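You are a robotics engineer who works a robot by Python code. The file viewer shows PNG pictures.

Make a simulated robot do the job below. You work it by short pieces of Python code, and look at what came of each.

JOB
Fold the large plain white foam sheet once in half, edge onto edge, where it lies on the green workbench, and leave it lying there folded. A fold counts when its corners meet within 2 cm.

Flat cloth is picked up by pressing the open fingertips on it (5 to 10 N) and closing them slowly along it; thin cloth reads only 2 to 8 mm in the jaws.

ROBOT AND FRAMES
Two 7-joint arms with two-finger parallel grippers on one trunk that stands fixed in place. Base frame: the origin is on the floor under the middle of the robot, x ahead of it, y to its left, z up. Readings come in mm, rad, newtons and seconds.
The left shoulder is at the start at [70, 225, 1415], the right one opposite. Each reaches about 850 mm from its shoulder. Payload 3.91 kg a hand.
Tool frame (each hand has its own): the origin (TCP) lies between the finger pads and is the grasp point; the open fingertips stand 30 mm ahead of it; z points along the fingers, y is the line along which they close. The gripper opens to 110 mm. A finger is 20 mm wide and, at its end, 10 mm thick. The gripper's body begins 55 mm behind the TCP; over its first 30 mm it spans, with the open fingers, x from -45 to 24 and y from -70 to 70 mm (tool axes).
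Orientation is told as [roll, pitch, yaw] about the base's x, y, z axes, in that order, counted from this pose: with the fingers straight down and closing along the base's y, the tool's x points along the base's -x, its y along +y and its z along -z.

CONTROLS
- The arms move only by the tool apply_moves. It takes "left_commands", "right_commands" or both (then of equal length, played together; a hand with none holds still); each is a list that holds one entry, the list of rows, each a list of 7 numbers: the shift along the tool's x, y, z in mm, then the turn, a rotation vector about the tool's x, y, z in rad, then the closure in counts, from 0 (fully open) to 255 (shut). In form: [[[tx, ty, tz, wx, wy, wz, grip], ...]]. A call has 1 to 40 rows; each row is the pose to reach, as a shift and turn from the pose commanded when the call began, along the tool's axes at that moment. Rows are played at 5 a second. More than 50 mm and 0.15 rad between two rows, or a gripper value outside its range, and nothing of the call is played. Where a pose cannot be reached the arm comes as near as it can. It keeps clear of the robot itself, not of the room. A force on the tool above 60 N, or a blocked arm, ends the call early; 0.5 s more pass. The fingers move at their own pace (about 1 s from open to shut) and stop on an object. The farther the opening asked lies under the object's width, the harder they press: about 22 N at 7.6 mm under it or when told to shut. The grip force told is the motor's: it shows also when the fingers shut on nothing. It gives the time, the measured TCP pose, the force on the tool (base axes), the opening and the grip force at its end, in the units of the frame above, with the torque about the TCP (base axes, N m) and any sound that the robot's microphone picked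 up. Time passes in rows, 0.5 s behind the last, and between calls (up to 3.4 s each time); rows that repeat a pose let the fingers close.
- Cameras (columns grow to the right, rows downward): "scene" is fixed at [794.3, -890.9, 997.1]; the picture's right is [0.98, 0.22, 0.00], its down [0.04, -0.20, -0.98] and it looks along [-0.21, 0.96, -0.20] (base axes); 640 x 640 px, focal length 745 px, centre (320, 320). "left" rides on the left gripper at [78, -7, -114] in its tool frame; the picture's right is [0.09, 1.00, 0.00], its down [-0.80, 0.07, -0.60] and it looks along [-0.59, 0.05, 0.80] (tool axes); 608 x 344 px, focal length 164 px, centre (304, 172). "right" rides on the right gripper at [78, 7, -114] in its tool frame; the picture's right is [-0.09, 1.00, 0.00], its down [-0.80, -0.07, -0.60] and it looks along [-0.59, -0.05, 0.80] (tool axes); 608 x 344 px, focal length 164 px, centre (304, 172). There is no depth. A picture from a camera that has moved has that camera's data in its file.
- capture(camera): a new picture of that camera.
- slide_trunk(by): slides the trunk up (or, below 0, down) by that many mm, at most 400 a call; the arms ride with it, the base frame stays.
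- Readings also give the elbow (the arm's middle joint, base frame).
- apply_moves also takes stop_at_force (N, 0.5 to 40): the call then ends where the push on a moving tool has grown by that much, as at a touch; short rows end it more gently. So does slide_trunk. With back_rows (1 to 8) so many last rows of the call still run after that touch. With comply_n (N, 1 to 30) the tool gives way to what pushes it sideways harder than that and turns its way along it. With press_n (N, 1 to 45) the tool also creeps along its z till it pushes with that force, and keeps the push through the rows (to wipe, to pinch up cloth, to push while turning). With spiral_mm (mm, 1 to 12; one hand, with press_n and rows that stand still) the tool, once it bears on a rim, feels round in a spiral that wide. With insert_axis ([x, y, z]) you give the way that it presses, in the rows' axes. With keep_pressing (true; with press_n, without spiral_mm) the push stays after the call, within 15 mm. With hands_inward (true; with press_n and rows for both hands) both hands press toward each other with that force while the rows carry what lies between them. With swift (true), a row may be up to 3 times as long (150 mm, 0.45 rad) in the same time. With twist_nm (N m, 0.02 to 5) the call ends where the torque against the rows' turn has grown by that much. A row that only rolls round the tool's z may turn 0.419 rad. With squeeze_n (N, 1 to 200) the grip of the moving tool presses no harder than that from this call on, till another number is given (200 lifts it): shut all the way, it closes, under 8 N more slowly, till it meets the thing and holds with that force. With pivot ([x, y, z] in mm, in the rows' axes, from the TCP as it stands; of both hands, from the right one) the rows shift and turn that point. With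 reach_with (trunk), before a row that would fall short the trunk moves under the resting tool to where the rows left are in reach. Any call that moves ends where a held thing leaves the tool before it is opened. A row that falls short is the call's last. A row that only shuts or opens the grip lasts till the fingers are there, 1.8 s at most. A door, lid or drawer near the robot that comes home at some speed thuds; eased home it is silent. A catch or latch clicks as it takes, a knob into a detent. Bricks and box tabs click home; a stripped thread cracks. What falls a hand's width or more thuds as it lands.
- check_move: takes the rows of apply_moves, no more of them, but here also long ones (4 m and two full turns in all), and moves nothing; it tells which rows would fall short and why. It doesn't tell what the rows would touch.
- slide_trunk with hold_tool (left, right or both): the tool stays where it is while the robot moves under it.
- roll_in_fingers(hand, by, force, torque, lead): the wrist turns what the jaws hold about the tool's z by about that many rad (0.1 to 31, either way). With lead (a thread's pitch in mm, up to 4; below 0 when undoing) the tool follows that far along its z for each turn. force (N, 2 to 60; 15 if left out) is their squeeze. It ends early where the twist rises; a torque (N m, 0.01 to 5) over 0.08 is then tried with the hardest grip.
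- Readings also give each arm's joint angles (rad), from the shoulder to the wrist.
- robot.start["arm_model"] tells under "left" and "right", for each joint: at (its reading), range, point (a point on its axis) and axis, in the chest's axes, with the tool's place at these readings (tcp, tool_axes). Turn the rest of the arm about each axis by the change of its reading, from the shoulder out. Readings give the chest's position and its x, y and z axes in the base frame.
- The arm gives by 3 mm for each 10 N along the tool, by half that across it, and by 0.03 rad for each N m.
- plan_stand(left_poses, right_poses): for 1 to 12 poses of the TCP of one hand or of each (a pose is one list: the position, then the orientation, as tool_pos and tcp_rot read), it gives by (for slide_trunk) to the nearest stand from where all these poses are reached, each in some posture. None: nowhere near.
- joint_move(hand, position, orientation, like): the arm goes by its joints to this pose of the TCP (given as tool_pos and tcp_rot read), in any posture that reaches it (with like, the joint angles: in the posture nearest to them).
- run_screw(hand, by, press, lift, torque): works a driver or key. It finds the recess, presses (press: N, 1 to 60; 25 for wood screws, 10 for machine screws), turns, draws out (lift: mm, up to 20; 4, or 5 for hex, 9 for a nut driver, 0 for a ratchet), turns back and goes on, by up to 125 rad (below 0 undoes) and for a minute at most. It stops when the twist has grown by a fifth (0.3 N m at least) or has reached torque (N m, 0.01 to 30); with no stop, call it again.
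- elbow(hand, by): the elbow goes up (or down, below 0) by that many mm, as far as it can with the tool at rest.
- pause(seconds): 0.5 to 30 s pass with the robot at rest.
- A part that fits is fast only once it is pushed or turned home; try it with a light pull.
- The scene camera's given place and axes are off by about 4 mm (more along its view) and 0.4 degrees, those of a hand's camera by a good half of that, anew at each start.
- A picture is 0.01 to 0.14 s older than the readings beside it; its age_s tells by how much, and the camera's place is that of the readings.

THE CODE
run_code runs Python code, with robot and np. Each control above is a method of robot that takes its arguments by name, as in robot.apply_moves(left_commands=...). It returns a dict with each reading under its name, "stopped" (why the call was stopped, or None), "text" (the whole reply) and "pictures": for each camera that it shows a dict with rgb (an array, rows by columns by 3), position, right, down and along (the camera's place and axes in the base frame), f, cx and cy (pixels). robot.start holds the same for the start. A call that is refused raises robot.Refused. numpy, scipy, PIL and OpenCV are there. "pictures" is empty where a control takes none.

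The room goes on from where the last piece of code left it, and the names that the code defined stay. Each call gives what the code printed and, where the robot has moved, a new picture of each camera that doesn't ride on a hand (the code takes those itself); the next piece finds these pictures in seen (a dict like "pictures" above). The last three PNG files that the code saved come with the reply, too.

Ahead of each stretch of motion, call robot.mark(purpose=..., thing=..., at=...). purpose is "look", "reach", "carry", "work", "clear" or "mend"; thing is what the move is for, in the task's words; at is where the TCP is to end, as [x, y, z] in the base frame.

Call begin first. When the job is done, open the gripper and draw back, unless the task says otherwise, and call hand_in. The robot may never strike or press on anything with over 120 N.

Request:
begin()

```text
The code runs in /workdir/runs/start0.
t: 0.0
left_tool_pos: [369.7, 63.8, 886.2]
left_tcp_rot: [0.0, 0.002, 0.001]
left_ft_force: [0.6, -0.7, 0.1]
left_torque: [-0.03, 0.04, 0.06]
left_gripper_width: 110.2
left_grip_force: 0.1
left_joint angles: [-0.12, 0.063, -0.504, 1.658, 0.072, -1.52, 0.436]
left_elbow: [52.1, 231.9, 1114.4]
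right_tool_pos: [403.1, -254.1, 932.8]
right_tcp_rot: [0.001, 0.0, -0.001]
right_ft_force: [0.1, -0.4, 0.1]
right_torque: [-0.01, 0.02, 0.01]
right_gripper_width: 110.2
right_grip_force: 0.0
right_joint angles: [-0.157, -0.023, 0.105, 1.808, -0.07, -1.648, -0.037]
right_elbow: [39.8, -220.4, 1116.2]
trunk travel left (down, up): [-910.0, 30.0]
chest position: [3.8, -0.9, 1414.8]
chest axes: [[1.0, 0.0, -0.0023], [0.0, 1.0, 0.0005], [0.0023, -0.0005, 1.0]]
at 0 s; pictures: scene
```

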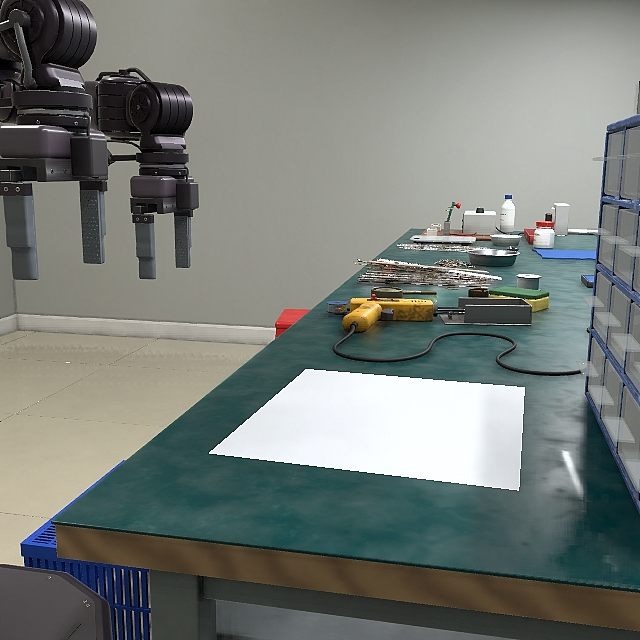

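```python
from PIL import Image
import json
print(robot.start.keys())
for k,v in robot.start.items():
    if k not in ('pictures',): print(k, v)
P={}
for c in ['scene','left','right']:
    r=robot.capture(camera=c)
    p=r['pictures'][c]; P[c]=p
    print(c,{k:v for k,v in p.items() if k!='rgb'})
    im=Image.fromarray(p['rgb']); im=im.resize((im.width*2,im.height*2),Image.LANCZOS); im.save(f'{c}0.png')
```

```text
dict_keys(['stopped', 'text', 't', 'left_tool_pos', 'left_tcp_rot', 'left_ft_force', 'left_torque', 'left_gripper_width', 'left_grip_force', 'left_joint angles', 'left_elbow', 'right_tool_pos', 'right_tcp_rot', 'right_ft_force', 'right_torque', 'right_gripper_width', 'right_grip_force', 'right_joint angles', 'right_elbow', 'trunk travel left (down, up)', 'chest position', 'chest axes', 'pictures', 'arm_model'])
stopped None
text t: 0.0
left_tool_pos: [369.7, 63.8, 886.2]
left_tcp_rot: [0.0, 0.002, 0.001]
left_ft_force: [0.6, -0.7, 0.1]
left_torque: [-0.03, 0.04, 0.06]
left_gripper_width: 110.2
left_grip_force: 0.1
left_joint angles: [-0.12, 0.063, -0.504, 1.658, 0.072, -1.52, 0.436]
left_elbow: [52.1, 231.9, 1114.4]
right_tool_pos: [403.1, -254.1, 932.8]
right_tcp_rot: [0.001, 0.0, -0.001]
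right_ft_force: [0.1, -0.4, 0.1]
right_torque: [-0.01, 0.02, 0.01]
right_gripper_width: 110.2
right_grip_force: 0.0
right_joint angles: [-0.157, -0.023, 0.105, 1.808, -0.07, -1.648, -0.037]
right_elbow: [39.8, -220.4, 1116.2]
trunk travel left (down, up): [-910.0, 30.0]
chest position: [3.8, -0.9, 1414.8]
chest axes: [[1.0, 0.0, -0.0023], [0.0, 1.0, 0.0005], [0.0023, -0.0005, 1.0]]
t 0.0
left_tool_pos [369.7, 63.8, 886.2]
left_tcp_rot [0.0, 0.002, 0.001]
left_ft_force [0.6, -0.7, 0.1]
left_torque [-0.03, 0.04, 0.06]
left_gripper_width 110.2
left_grip_force 0.1
left_joint angles [-0.12, 0.063, -0.504, 1.658, 0.072, -1.52, 0.436]
left_elbow [52.1, 231.9, 1114.4]
right_tool_pos [403.1, -254.1, 932.8]
right_tcp_rot [0.001, 0.0, -0.001]
right_ft_force [0.1, -0.4, 0.1]
right_torque [-0.01, 0.02, 0.01]
right_gripper_width 110.2
right_grip_force 0.0
right_joint angles [-0.157, -0.023, 0.105, 1.808, -0.07, -1.648, -0.037]
right_elbow [39.8, -220.4, 1116.2]
trunk travel left (down, up) [-910.0, 30.0]
chest position [3.8, -0.9, 1414.8]
chest axes [[1.0, 0.0, -0.0023], [0.0, 1.0, 0.0005], [0.0023, -0.0005, 1.0]]
arm_model {'left': {'at': [-0.11956, 0.06283, -0.5037, 1.65736, 0.07138, -1.52105, 0.43581], 'range': [[-1.15192, 2.96706], [-0.40143, 2.56563], [-2.56563, 2.56563], [0.03491, 2.51327], [-1.46608, 1.46608], [-2.00713, 2.00713], [-3.00197, 3.00197]], 'point': [[66.7, 155.7, 0.3], [66.7, 225.7, 0.2], [56.2, 231.3, -89.0], [49.0, 234.8, -299.8], [297.0, 96.9, -332.9], [364.9, 65.2, -336.4], [365.1, 65.2, -391.4]], 'axis': [[0.0, -1.0, 0.0005], [0.9931, -0.0001, -0.117], [0.1167, -0.0624, 0.9912], [-0.4858, -0.8741, 0.0022], [0.0414, -0.0205, 0.9989], [-0.4222, -0.9065, -0.0011], [-0.0037, 0.0005, 1.0]], 'slides': [False, False, False, False, False, False, False], 'tcp': [365.6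, 65.1, -526.4], 'tool_axes': [[-1.0, 0.0, -0.0037], [0.0, 1.0, -0.0005], [0.0037, -0.0005, -1.0]]}, 'right': {'at': [-0.15778, -0.02217, 0.10402, 1.80851, -0.06946, -1.64794, -0.03718], 'range': [[-1.15192, 2.96706], [-0.40143, 2.56563], [-2.56563, 2.56563], [0.03491, 2.51327], [-1.46608, 1.46608], [-2.00713, 2.00713], [-3.00197, 3.00197]], 'point': [[66.7, -154.3, 0.4], [66.7, -224.3, 0.5], [52.8, -222.3, -88.4], [39.9, -219.9, -299.0], [324.0, -250.2, -295.9], [398.7, -252.9, -289.9], [398.9, -253.0, -344.9]], 'axis': [[0.0, -1.0, 0.0005], [-0.9879, 0.0001, 0.1549], [-0.1548, 0.0217, -0.9877], [-0.106, -0.9943, -0.0053], [0.0808, -0.0033, -0.9967], [-0.037, -0.9993, 0.0004], [0.0037, -0.0005, -1.0]], 'slides': [False, False, False, False, False, False, False], 'tcp': [399.4, -253.0, -479.9], 'tool_axes': [[-1.0, -0.0001, -0.0037], [-0.0001, 1.0, -0.0005], [0.0037, -0.0005, -1.0]]}}
scene {'position': array([ 794.3, -890.9,  997.1]), 'right': array([0.9761, 0.2174, 0.    ]), 'down': array([ 0.0436, -0.1957, -0.9797]), 'along': array([-0.213 ,  0.9563, -0.2005]), 'f': 745.0, 'cx': 320.0, 'cy': 320.0, 'age_s': 0.098}
left {'position': array([ 293.2,   57.2, 1002.6]), 'right': array([-0.0882,  0.9961,  0.0013]), 'down': array([0.8013, 0.0701, 0.5941]), 'along': array([ 0.5916,  0.0535, -0.8044]), 'f': 164.1, 'cx': 304.0, 'cy': 172.0, 'age_s': 0.015}
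right {'position': array([ 327.1, -247.2, 1047. ]), 'right': array([ 8.820e-02,  9.961e-01, -2.000e-04]), 'down': array([ 0.8022, -0.0709,  0.5927]), 'along': array([ 0.5904, -0.0525, -0.8054]), 'f': 164.1, 'cx': 304.0, 'cy': 172.0, 'age_s': 0.032}
at 0 s; pictures: scene0.png, left0.png, right0.png
```

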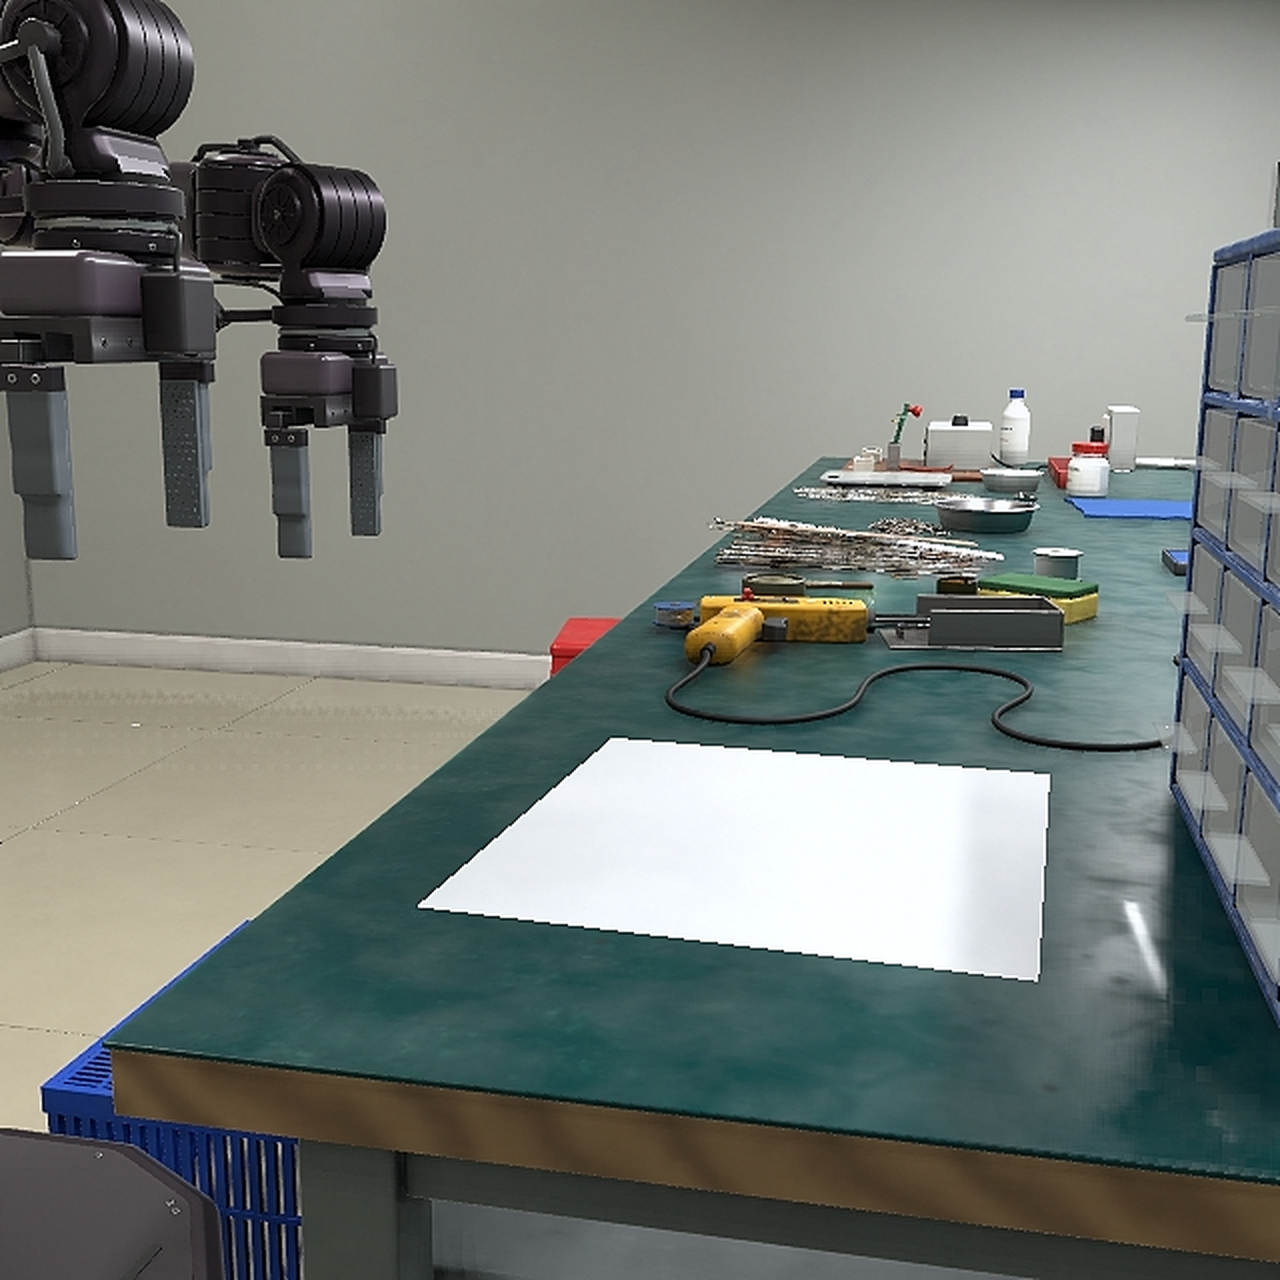

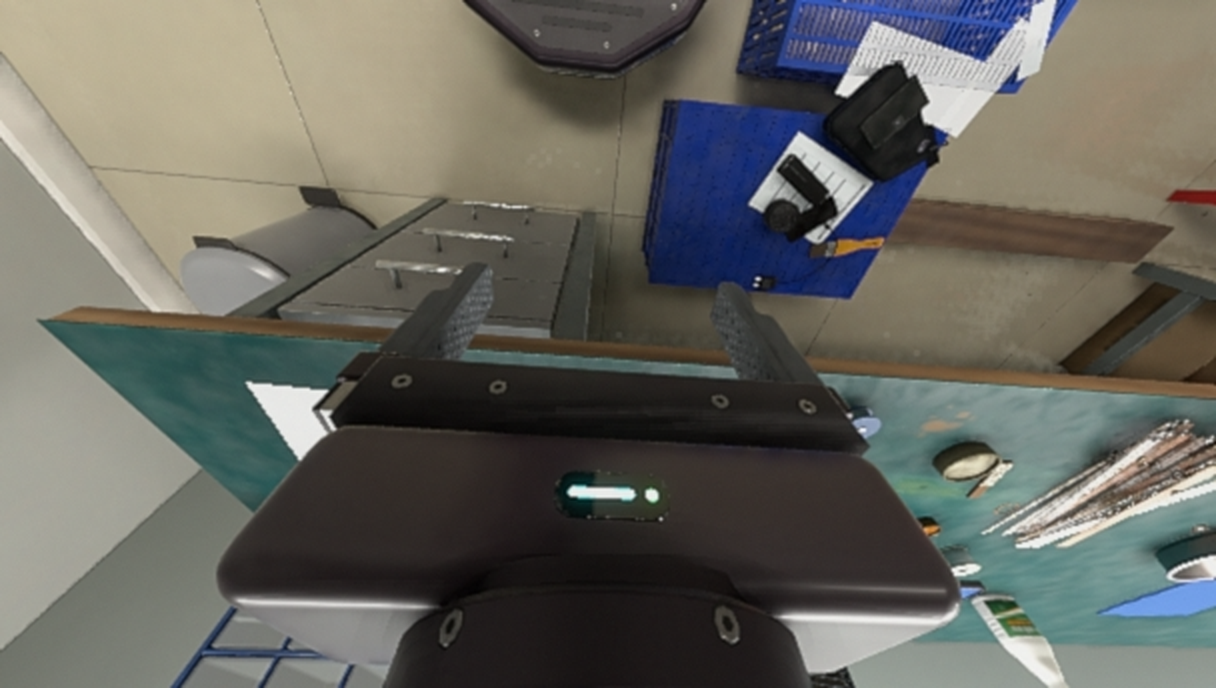

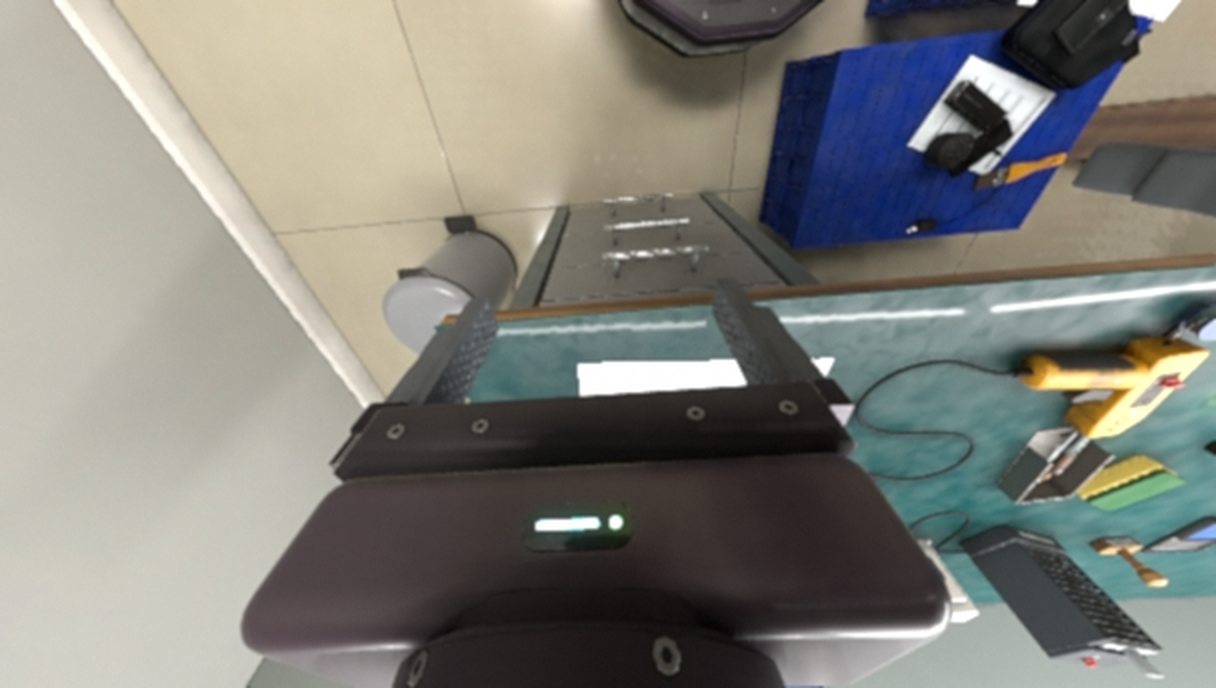

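```python
import cv2
def ray(p,u,v):
    d=np.array(p['along'])+np.array(p['right'])*(u-p['cx'])/p['f']+np.array(p['down'])*(v-p['cy'])/p['f']
    return np.array(p['position'],float),d/np.linalg.norm(d)
def tri(rs):
    A=np.zeros((3,3));b=np.zeros(3)
    for o,d in rs:
        M=np.eye(3)-np.outer(d,d);A+=M;b+=M@o
    x=np.linalg.solve(A,b)
    return x,[np.linalg.norm((np.eye(3)-np.outer(d,d))@(x-o)) for o,d in rs]
def onz(p,u,v,z):
    o,d=ray(p,u,v);return o+d*(z-o[2])/d[2]
def proj(p,X):
    d=np.array(X,float)-p['position'];z=d@p['along']
    return np.array([p['cx']+p['f']*(d@p['right'])/z,p['cy']+p['f']*(d@p['down'])/z])
def crop(p,box,s,name):
    im=Image.fromarray(p['rgb']).crop(box);im=im.resize((im.width*s,im.height*s),Image.BICUBIC);im.save(name)
crop(P['scene'],(190,350,550,510),4,'a.png')
crop(P['right'],(200,130,500,250),5,'b.png')
crop(P['left'],(0,130,200,260),6,'c.png')
print(tri([ray(P['scene'],209,453.5),ray(P['left'],123.5,191),ray(P['right'],289,182)]))
print(tri([ray(P['scene'],306,368.5),ray(P['right'],417,178.5)]))
print(tri([ray(P['scene'],53,522),ray(P['left'],19,160)]))
```

```text
(array([ 565.66720128, -303.61051873,  749.17426661]), [np.float64(2.824537931088474), np.float64(3.211292227446065), np.float64(4.50457713117641)])
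(array([581.94023213, -11.48874778, 751.7946282 ]), [np.float64(2.4225944751884976), np.float64(2.4225944751884136)])
(array([ 499.18196052, -448.34229047,  747.16114911]), [np.float64(0.29233072527463205), np.float64(0.29233072527446236)])
at 0 s; pictures: a.png, b.png, c.png
```

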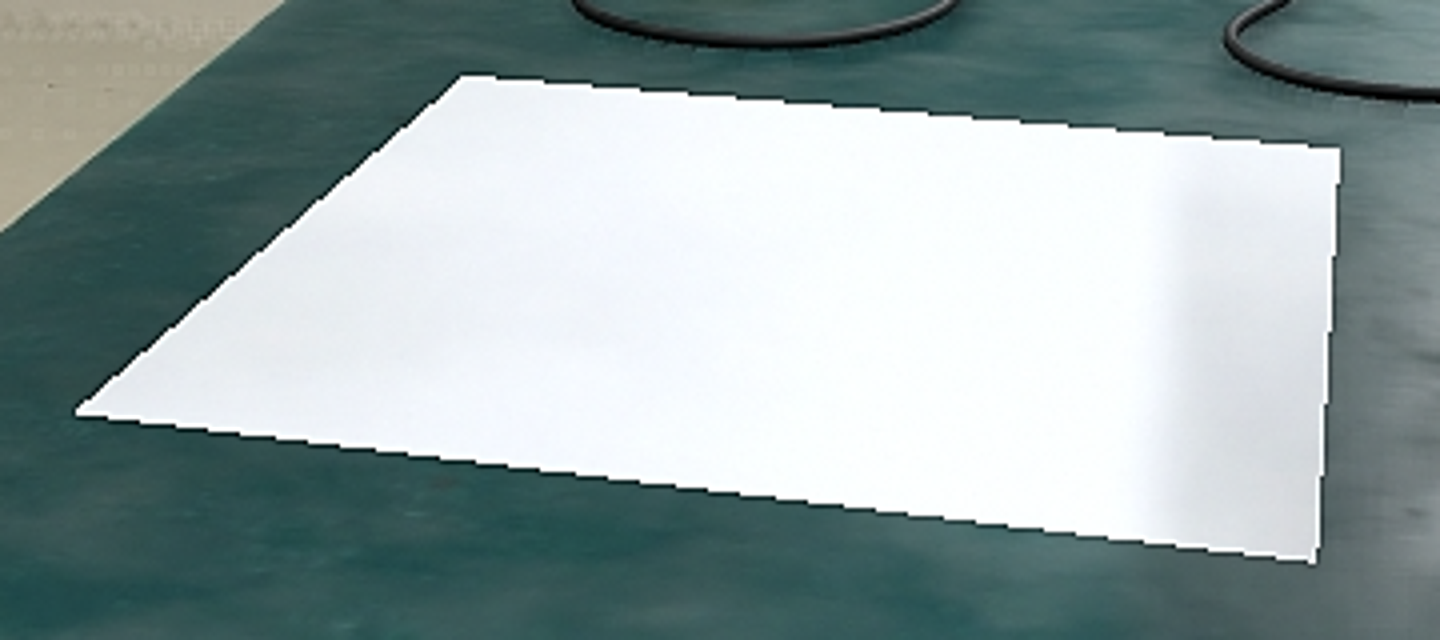

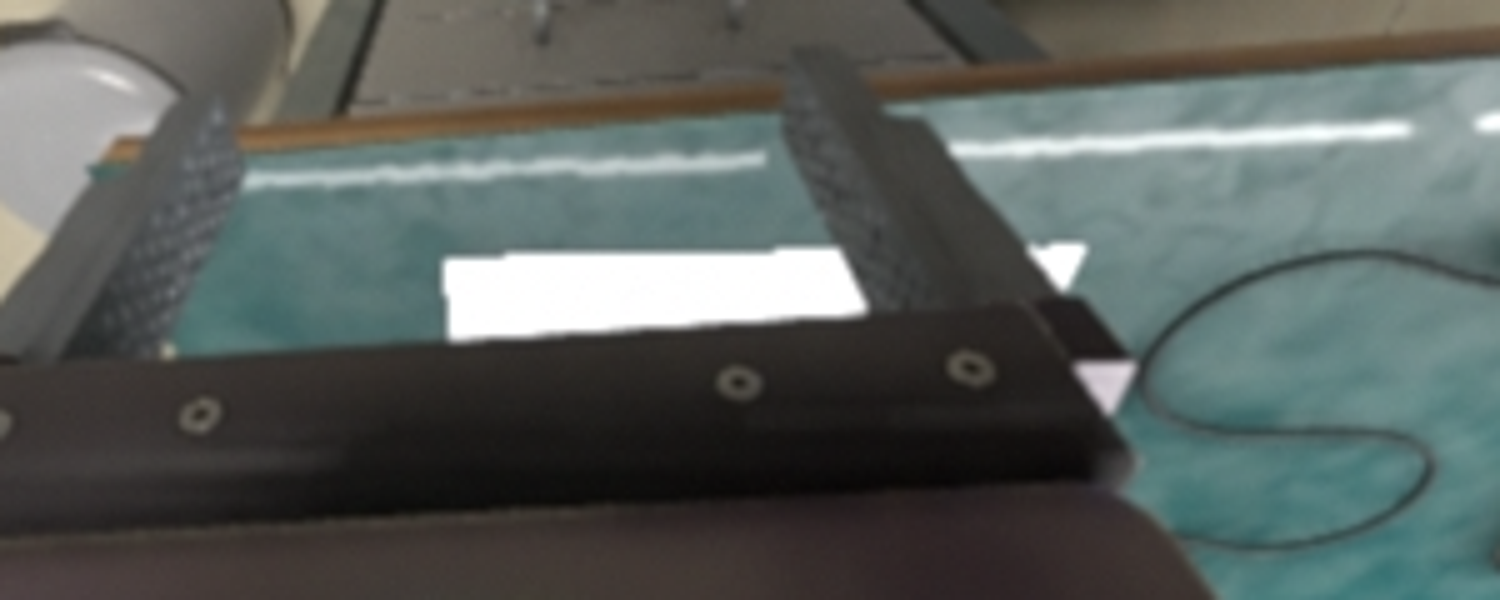

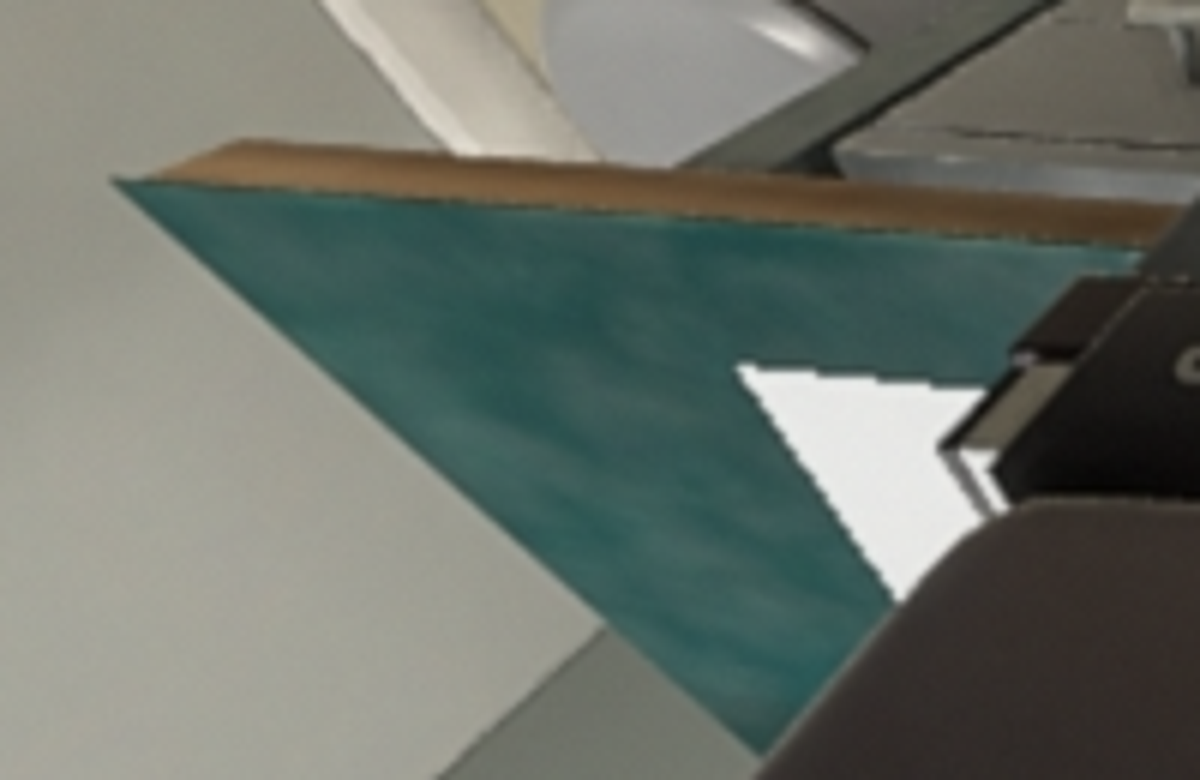

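```python
S=P['scene']
px={'A':(208.7,453.5),'B':(305.5,368.6),'C':(525.2,387),'D':(519.3,490.7)}
for z in (745,750,755):
    C={k:onz(S,*v,z) for k,v in px.items()}
    print(z,{k:v.round(1) for k,v in C.items()},[round(np.linalg.norm(C[a]-C[b]),1) for a,b in ('AB','BC','CD','DA','AC','BD')])
for n,v in dict(cab1=(586,396),cab2=(639,510),cable1=(380,361),cable2=(335,347),cable3=(550,374),cable4=(500,362),edge=(53,522),edge2=(411,229),edge3=(639,590)).items(): print(n,onz(S,*v,748).round())
print(onz(P['right'],289,182,750),onz(P['right'],417,178.5,750),onz(P['left'],123,191,750))
o,d=ray(S,607,125); print(o+d*(-77-o[1])/d[1])
```

```text
745 {'A': array([ 559. , -295.1,  745. ]), 'B': array([575.8,   4.7, 745. ]), 'C': array([846.5, -18.6, 745. ]), 'D': array([ 828.8, -315.7,  745. ])} [np.float64(300.2), np.float64(271.7), np.float64(297.6), np.float64(270.6), np.float64(398.9), np.float64(408.2)]
750 {'A': array([ 563.7, -306.9,  750. ]), 'B': array([580.1, -13.1, 750. ]), 'C': array([845.5, -35.9, 750. ]), 'D': array([ 828.1, -327.1,  750. ])} [np.float64(294.3), np.float64(266.3), np.float64(291.7), np.float64(265.2), np.float64(391.0), np.float64(400.1)]
755 {'A': array([ 568.3, -318.7,  755. ]), 'B': array([584.5, -30.9, 755. ]), 'C': array([844.4, -53.2, 755. ]), 'D': array([ 827.4, -338.5,  755. ])} [np.float64(288.3), np.float64(260.9), np.float64(285.8), np.float64(259.8), np.float64(383.1), np.float64(392.0)]
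cab1 [910. -50. 748.]
cab2 [ 914. -338.  748.]
cable1 [665.  52. 748.]
cable2 [592. 116. 748.]
cable3 [878.  35. 748.]
cable4 [819.  81. 748.]
edge [ 500. -450.  748.]
edge2 [ 489. 2212.  748.]
edge3 [ 893. -452.  748.]
[ 570.80470358 -304.29084379  750.        ] [586.44590531  -7.71563943 750.        ] [ 561.0897744 -298.2227941  750.       ]
[ 907.3789079   -77.         1038.81518962]
at 0 s; pictures: none, as the robot has not moved
```

```python
from scipy.spatial.transform import Rotation as Rot, Slerp
R0=np.diag([-1.,1,-1])
def Rm(rpy): return Rot.from_euler('xyz',rpy).as_matrix()@R0
def rpy_of(R): return Rot.from_matrix(R@R0.T).as_euler('xyz')
def ori(th,yaw): return Rm([0,-np.radians(th),np.radians(yaw)])
TIP=np.array([10,0,30.])  # lower corner of the tilted fingertips, tool axes
def tcp_for(contact,R): return np.array(contact,float)-R@TIP
def pose6(p,R): return [float(v) for v in p]+[float(v) for v in rpy_of(R)]
for th in (40,44,47,50,53):
    RL=ori(th,-20);RR=ori(th,12)
    L=[pose6(tcp_for([829,-62,749],RL),RL),pose6(tcp_for([590,-60,755],RL),RL)]
    Rr=[pose6(tcp_for([815,-294,749],RR),RR),pose6(tcp_for([585,-260,755],RR),RR)]
    try:
        r=robot.plan_stand(left_poses=L,right_poses=Rr); print(th,r)
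    except robot.Refused as e: print(th,e)
# crates
for n,a,b in [('bag',(440,60),(535,20)),('paper corner',(400,66),(486,28)),('scraper',(441,121),(532,79)),('crate corner',(338,50),(419,26))]:
    print(n,tri([ray(P['left'],*a),ray(P['right'],*b)]))
```

```text
40 {'stopped': None, 'text': 'by: None', 'by': None, 'pictures': {}}
44 {'stopped': None, 'text': 'by: None', 'by': None, 'pictures': {}}
47 {'stopped': None, 'text': 'by: None', 'by': None, 'pictures': {}}
50 {'stopped': None, 'text': 'by: None', 'by': None, 'pictures': {}}
53 {'stopped': None, 'text': 'by: None', 'by': None, 'pictures': {}}
bag (array([293.67164693, 551.34849522, 283.29227707]), [np.float64(17.362765090297174), np.float64(17.362765090297227)])
paper corner (array([312.63342864, 447.10849381, 220.28795462]), [np.float64(4.6948345038792345), np.float64(4.694834503879371)])
scraper (array([509.26740035, 739.37124061, 224.01083838]), [np.float64(4.039285832451476), np.float64(4.039285832451558)])
crate corner (array([284.38419909, 186.2697199 , 230.9861509 ]), [np.float64(5.0726297811909795), np.float64(5.0726297811909635)])
at 0 s; pictures: scene
```

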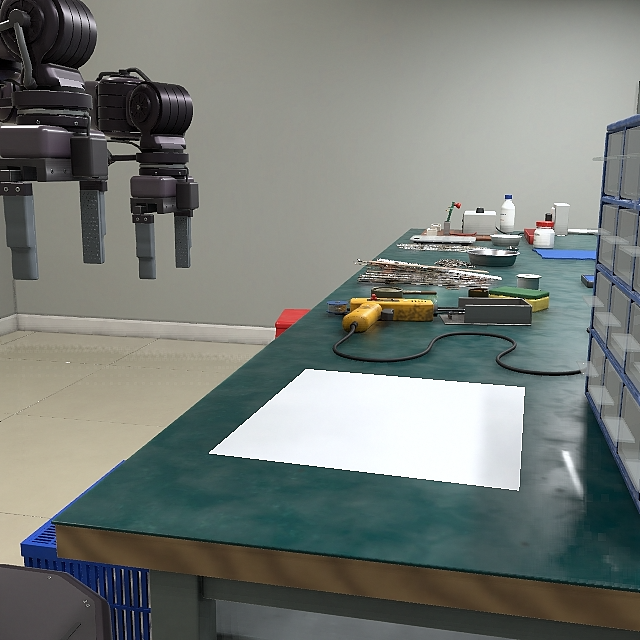

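```python
def stand(L=None,Rr=None):
    kw={}
    if L: kw['left_poses']=L
    if Rr: kw['right_poses']=Rr
    try: return robot.plan_stand(**kw)['by']
    except robot.Refused as e: return str(e)
for th in (30,40,45,50,55,60):
    RL=ori(th,-20);RR=ori(th,12)
    print(th,'Lfar',[stand(L=[pose6(tcp_for([x,-62,749],RL),RL)]) for x in (780,800,815,829)],
      'Lnear',stand(L=[pose6(tcp_for([590,-60,755],RL),RL)]),
      'Rfar',stand(Rr=[pose6(tcp_for([815,-294,749],RR),RR)]),'Rnear',stand(Rr=[pose6(tcp_for([585,-260,755],RR),RR)]))
```

```text
30 Lfar [None, None, None, None] Lnear -300.0 Rfar None Rnear -200.0
40 Lfar [None, None, None, None] Lnear -300.0 Rfar -500.0 Rnear -200.0
45 Lfar [-500.0, None, None, None] Lnear -300.0 Rfar -500.0 Rnear -200.0
50 Lfar [-500.0, -500.0, None, None] Lnear -200.0 Rfar -500.0 Rnear -200.0
55 Lfar [-500.0, -500.0, -500.0, None] Lnear -200.0 Rfar -500.0 Rnear -200.0
60 Lfar [-500.0, -500.0, -500.0, -500.0] Lnear -200.0 Rfar -500.0 Rnear -200.0
at 0 s; pictures: scene
```

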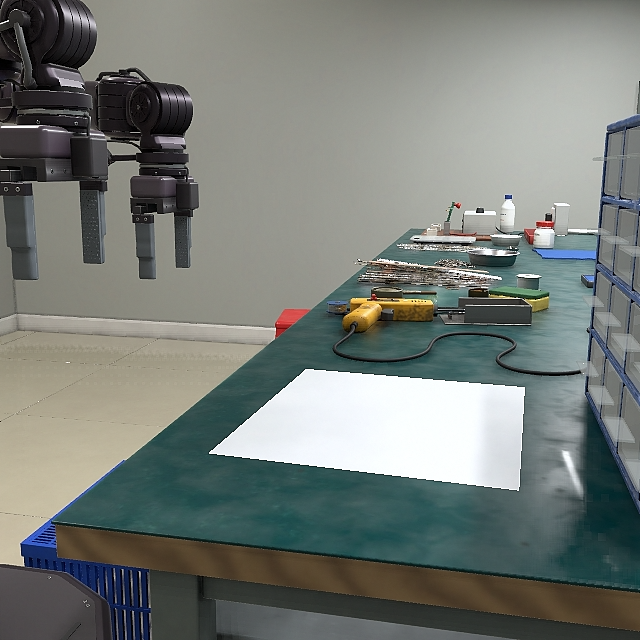

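```python
st=robot.start
cur={h:(np.array(st[h+'_tool_pos']),Rm(st[h+'_tcp_rot'])) for h in ('left','right')}
def row(frm,p,R,g):
    p0,Ra=frm
    return [float(v) for v in Ra.T@(np.array(p)-p0)]+[float(v) for v in Rot.from_matrix(Ra.T@R).as_rotvec()]+[int(round(g))]
for th in (45,50,54):
    RL=ori(th,-20)
    rows=[row(cur['left'],tcp_for([x,-62,749+510],RL),RL,0) for x in (700,790,800,810,820,830,840,850)]
    r=robot.check_move(left_commands=[rows]); print(th,r['text'])
```

```text
45 left hand would fall short: row 7, 8 (row 7: joint 4 at its end (1 is at the shoulder); short by 12.0 mm and 0.0 rad; no clear posture reaches the last pose from here; with reach_with the robot looks for a place from which the rows are in reach)
50 left hand would fall short: row 8 (row 8: the arm is stretched; short by 7.0 mm and 0.0 rad; no clear posture reaches the last pose from here; with reach_with the robot looks for a place from which the rows are in reach)
54 every row is in reach
at 0 s; pictures: scene
```

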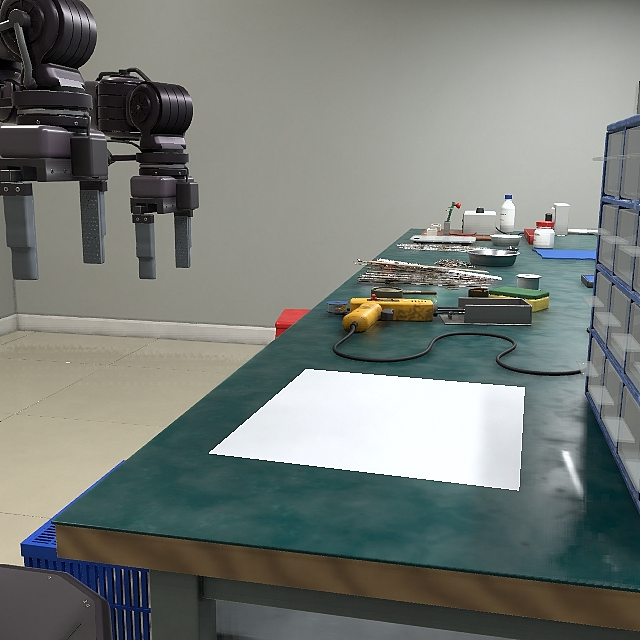

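```python
TH=50
def ease(n): 
    t=np.arange(1,n+1)/n; return 0.5*(t*t*(3-2*t))+0.5*t
def cnt(w): return 255*(1-w/110.)
def interp(a,b,ts):
    s=Slerp([0,1],Rot.from_matrix([a[1],b[1]]))
    return [(a[0]+(b[0]-a[0])*t,s(t).as_matrix()) for t in ts]
def cp(contact,yaw,th=None):
    R=ori(TH if th is None else th,yaw); return (tcp_for(contact,R),R)
W1={'left':cp([650,-50,875],-30),'right':cp([640,-290,875],22)}
bh=np.array([(10,25),(30,55),(60,82),(100,92),(140,80),(170,50),(195,8)])
for yl,yr in ((-75,67),(-90,82)):
    seq={'left':[W1['left']],'right':[W1['right']]}
    for h,c0,y0,y1 in (('left',[821,-60,749],-38,yl),('right',[806,-297,749],30,yr)):
        seq[h].append(cp(np.array(c0)+[0,0,520],y0)); seq[h].append(cp(np.array(c0)+[0,0,500],y0))
        for b,hh in bh: seq[h].append(cp(np.array(c0)+[-12-b,0.07*b+(-16 if h=='left' else 16),500+hh],y0+(y1-y0)*b/195))
    r=robot.check_move(left_commands=[[row(cur['left'],*q,162) for q in seq['left']]],right_commands=[[row(cur['right'],*q,162) for q in seq['right']]])
    print(yl,yr,r['text'])
```

```text
-75 67 every row is in reach
-90 82 every row is in reach
at 0 s; pictures: scene
```

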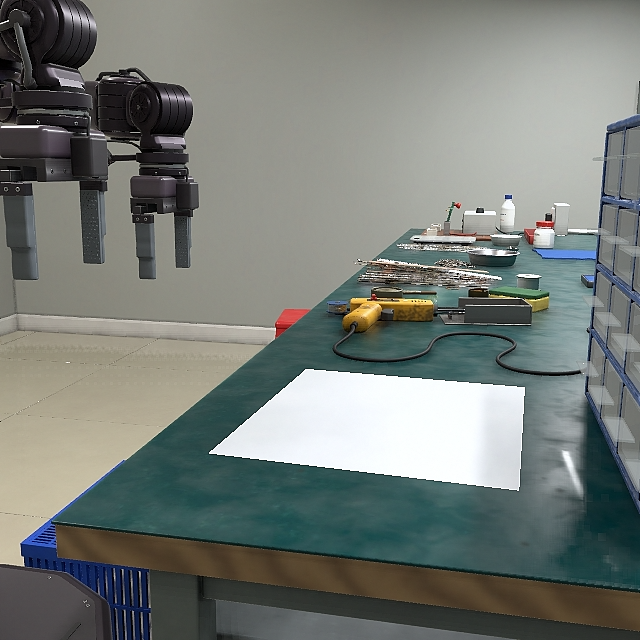

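```python
def show(r):
    print({k:v for k,v in r.items() if k not in('text','pictures','chest axes') and 'joint' not in k})
def go(paths,grips,**kw):
    """paths: {hand:[(p,R),...]} absolute poses; grips: {hand:[counts]}"""
    args={h+'_commands':[[row(cur[h],*q,g) for q,g in zip(paths[h],grips[h])]] for h in paths}
    r=robot.apply_moves(**args,**kw)
    for h in paths: cur[h]=paths[h][-1]
    print(r['text']); return r
def meas(r,h): return (np.array(r[h+'_tool_pos']),Rm(r[h+'_tcp_rot']))
def tip(q): return q[0]+q[1]@TIP
def snap(tag,cams=('left','right'),s=2):
    out={}
    for c in cams:
        p=robot.capture(camera=c)['pictures'][c]; out[c]=p
        a=p['rgb'] if c=='scene' else p['rgb'][::-1,::-1]
        im=Image.fromarray(np.ascontiguousarray(a)); im.resize((im.width*s,im.height*s),Image.LANCZOS).save(f'{c}_{tag}.png')
    return out
W1={'left':cp([540,-45,872],-25),'right':cp([540,-285,872],17)}
W=42
robot.mark(purpose='reach',thing='far corners of the white foam sheet',at=[float(v) for v in cp([821,-60,749],-38)[0]])
n=11;ts=ease(n)
r=go({h:interp(cur[h],W1[h],ts) for h in W1},{h:[cnt(W)]*n for h in W1})
P1=snap('1')
```

```text
t: 3.4
left_tool_pos: [524.6, -38.7, 901.2]
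left_tcp_rot: [0.001, -0.871, -0.441]
left_ft_force: [-0.1, 0.0, 0.6]
left_torque: [0.0, 0.01, -0.01]
left_gripper_width: 42.0
left_grip_force: 0.0
left_joint angles: [0.159, 0.145, -0.831, 1.337, 0.166, -0.529, 0.326]
left_elbow: [131.6, 253.7, 1123.2]
right_tool_pos: [523.7, -290.2, 900.7]
right_tcp_rot: [0.002, -0.872, 0.299]
right_ft_force: [0.3, -0.4, 0.3]
right_torque: [0.0, 0.04, -0.01]
right_gripper_width: 41.8
right_grip_force: 0.0
right_joint angles: [-0.044, -0.105, 0.555, 1.442, -0.7, -0.585, -0.253]
right_elbow: [74.9, -202.1, 1114.9]
left joints allow a turn about the tool's z of: [5.236, -1.047]
right joints allow a turn about the tool's z of: [0.175, -4.189]
trunk travel left (down, up): [-910.0, 30.0]
chest position: [3.9, -0.9, 1415.5]
chest axes: [[1.0, 0.0, -0.0028], [0.0, 1.0, 0.0007], [0.0028, -0.0007, 1.0]]
at 3 s; pictures: scene, left_1.png, right_1.png
```

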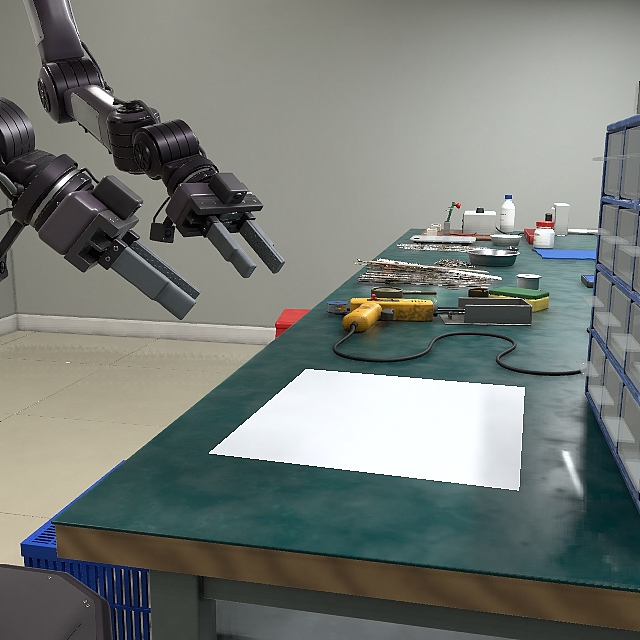

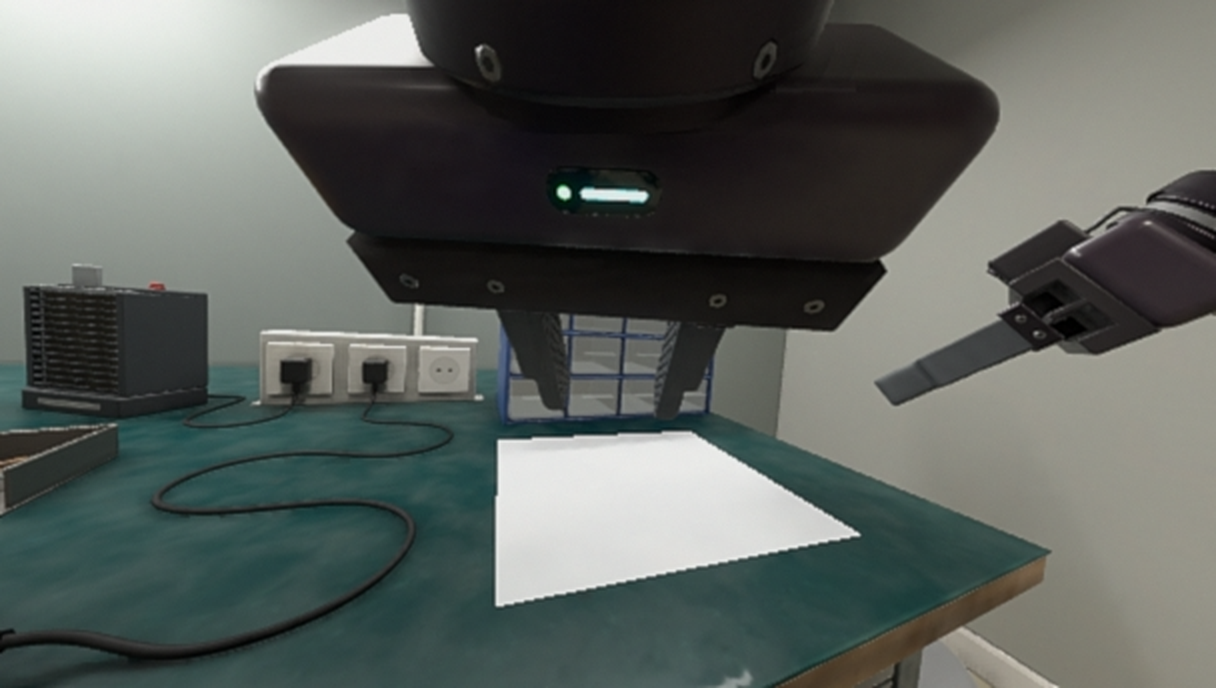

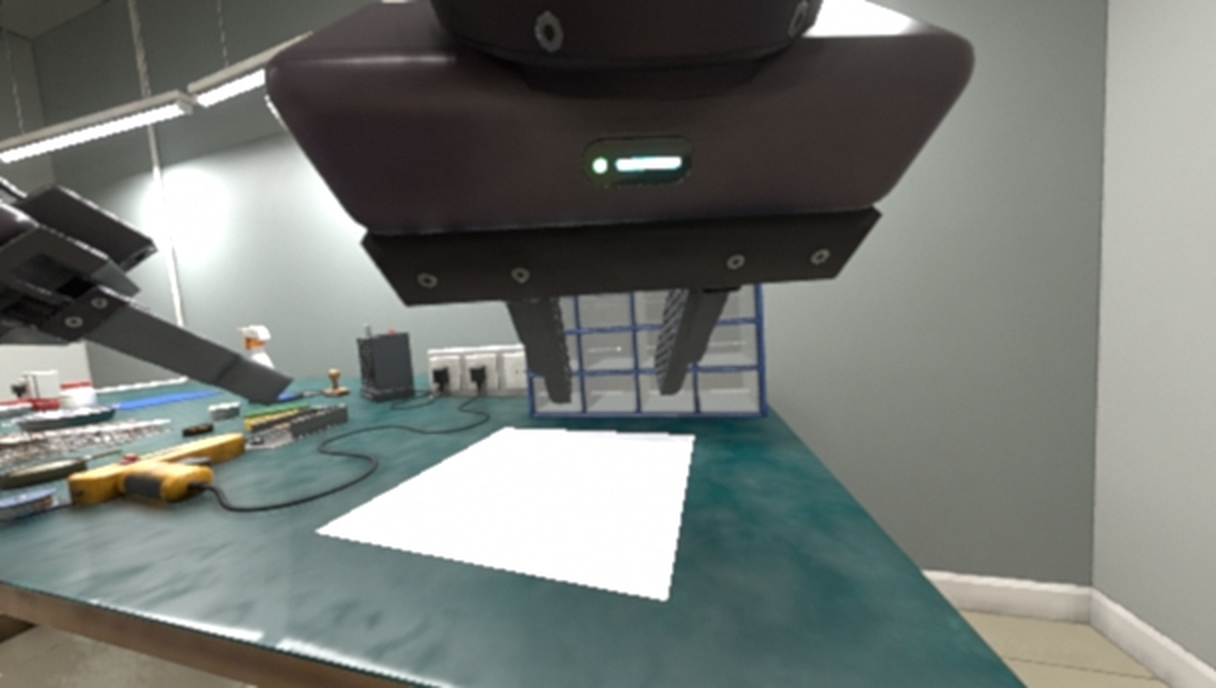

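```python
from scipy.ndimage import map_coordinates
from scipy.optimize import least_squares
def edge_pts(p,a,b,ctr,n=30,rng=4,lo=0.08,hi=0.92):
    g=p['rgb'].astype(float).min(axis=2)
    a=np.array(a,float);b=np.array(b,float);d=(b-a)/np.linalg.norm(b-a);nn=np.array([-d[1],d[0]])
    if nn@((a+b)/2-ctr)<0: nn=-nn
    out=[]
    for t in np.linspace(lo,hi,n):
        c=a+(b-a)*t;s=np.linspace(-rng,rng,81);pts=c+s[:,None]*nn
        v=map_coordinates(g,[pts[:,1]-.5,pts[:,0]-.5],order=1)
        m=(v[:10].mean()+v[-10:].mean())/2
        i=np.where((v[:-1]>=m)&(v[1:]<m))[0]
        if len(i): i=i[0]; out.append(c+nn*(s[i]+(v[i]-m)/(v[i]-v[i+1])*(s[1]-s[0])))
    return np.array(out)
def fitline(q):
    c=q.mean(0);u,s,vt=np.linalg.svd(q-c);n=vt[1];return np.array([n[0],n[1],-n@c])
def quad(p,cs):
    cs=np.array(cs,float);ctr=cs.mean(0)
    ls=[fitline(edge_pts(p,cs[i],cs[(i+1)%4],ctr)) for i in range(4)]
    o=[]
    for i in range(4):
        x=np.cross(ls[i-1],ls[i]);o.append(x[:2]/x[2])
    return np.array(o)
unflip=lambda u,v,s=2:(608-u/s,344-v/s)
qL=quad(P1['left'],[unflip(*q) for q in [(860,535),(497,606),(498,440),(692,432)]])
qR=quad(P1['right'],[unflip(*q) for q in [(668,600),(317,532),(507,428),(695,436)]])
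qS=quad(S,[px[k] for k in 'ABCD'])
print(qL,qR,qS)
for i,k in enumerate('ABCD'):
    x,e=tri([ray(P1['left'],*qL[i]),ray(P1['right'],*qR[i]),ray(S,*qS[i])]);print(k,x.round(1),np.round(e,1),onz(P1['left'],*qL[i],750).round(1),onz(P1['right'],*qR[i],750).round(1),onz(S,*qS[i],750).round(1))
sc=seen['scene']
print('cam',proj(sc,P1['left']['position']),P1['left']['position'],'tips',[proj(sc,meas(r,h)[0]+meas(r,h)[1]@np.array([10,y,30])).round(1) for h in('left','right') for y in(-31,31)])
crop(sc,(100,150,300,330),6,'a.png')
crop(P1['left'],(230,110,370,200),8,'b.png');crop(P1['right'],(230,120,370,210),8,'c.png')
for h in ('left','right'):
    q=meas(r,h);print(h,[(x,y,proj(P1[h],q[0]+q[1]@np.array([x,y,30])).round(1)) for x in (10,-10) for y in (-31,-21,21,31)])
```

```text
[[176.48174717  76.46955735]
 [360.72531428  40.37623683]
 [359.15581434 124.06030058]
 [263.22744134 128.52497257]] [[274.23206287  43.00927573]
 [452.22420426  77.82298663]
 [355.69472876 130.20510198]
 [260.5555216  126.54838885]] [[208.08501303 453.44288193]
 [306.40565124 368.78291149]
 [524.95711962 387.37526123]
 [519.31037093 490.70259142]]
A [ 564.9 -304.2  750.8] [2.8 5.1 3. ] [ 562.2 -300.4  750. ] [ 573.4 -302.8  750. ] [ 563.1 -306.9  750. ]
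B [583.1  -5.1 751.5] [2.3 5.8 5.1] [583.2  -3.1 750. ] [594.3   6.3 750. ] [581.5 -13.7 750. ]
C [849.2 -23.9 751.7] [3.8 8.1 6.4] [849.2 -20.5 750. ] [878.6  -9.4 750. ] [845.1 -37.5 750. ]
D [ 831.7 -321.   751.5] [4.3 7.2 5.1] [ 828.7 -315.   750. ] [ 856.9 -322.5  750. ] [ 828.1 -327.1  750. ]
cam [173.23069664 230.81841884] [398.2  13.1 916.8] tips [array([247.6, 275.8]), array([282.4, 270.1]), array([184.1, 317. ]), array([190.6, 303.8])]
left [(10, -31, array([272.2, 135.1])), (10, -21, array([282.9, 136. ])), (10, 21, array([327. , 139.6])), (10, 31, array([337.3, 140.4])), (-10, -31, array([272.7, 153.6])), (-10, -21, array([282.7, 154.4])), (-10, 21, array([323.7, 157.5])), (-10, 31, array([333.3, 158.2]))]
right [(10, -31, array([270.6, 142.1])), (10, -21, array([281. , 141.3])), (10, 21, array([325.1, 137.6])), (10, 31, array([335.9, 136.8])), (-10, -31, array([274.7, 159.7])), (-10, -21, array([284.3, 159. ])), (-10, 21, array([325.4, 155.9])), (-10, 31, array([335.3, 155.1]))]
at 3 s; pictures: a.png, b.png, c.png
```

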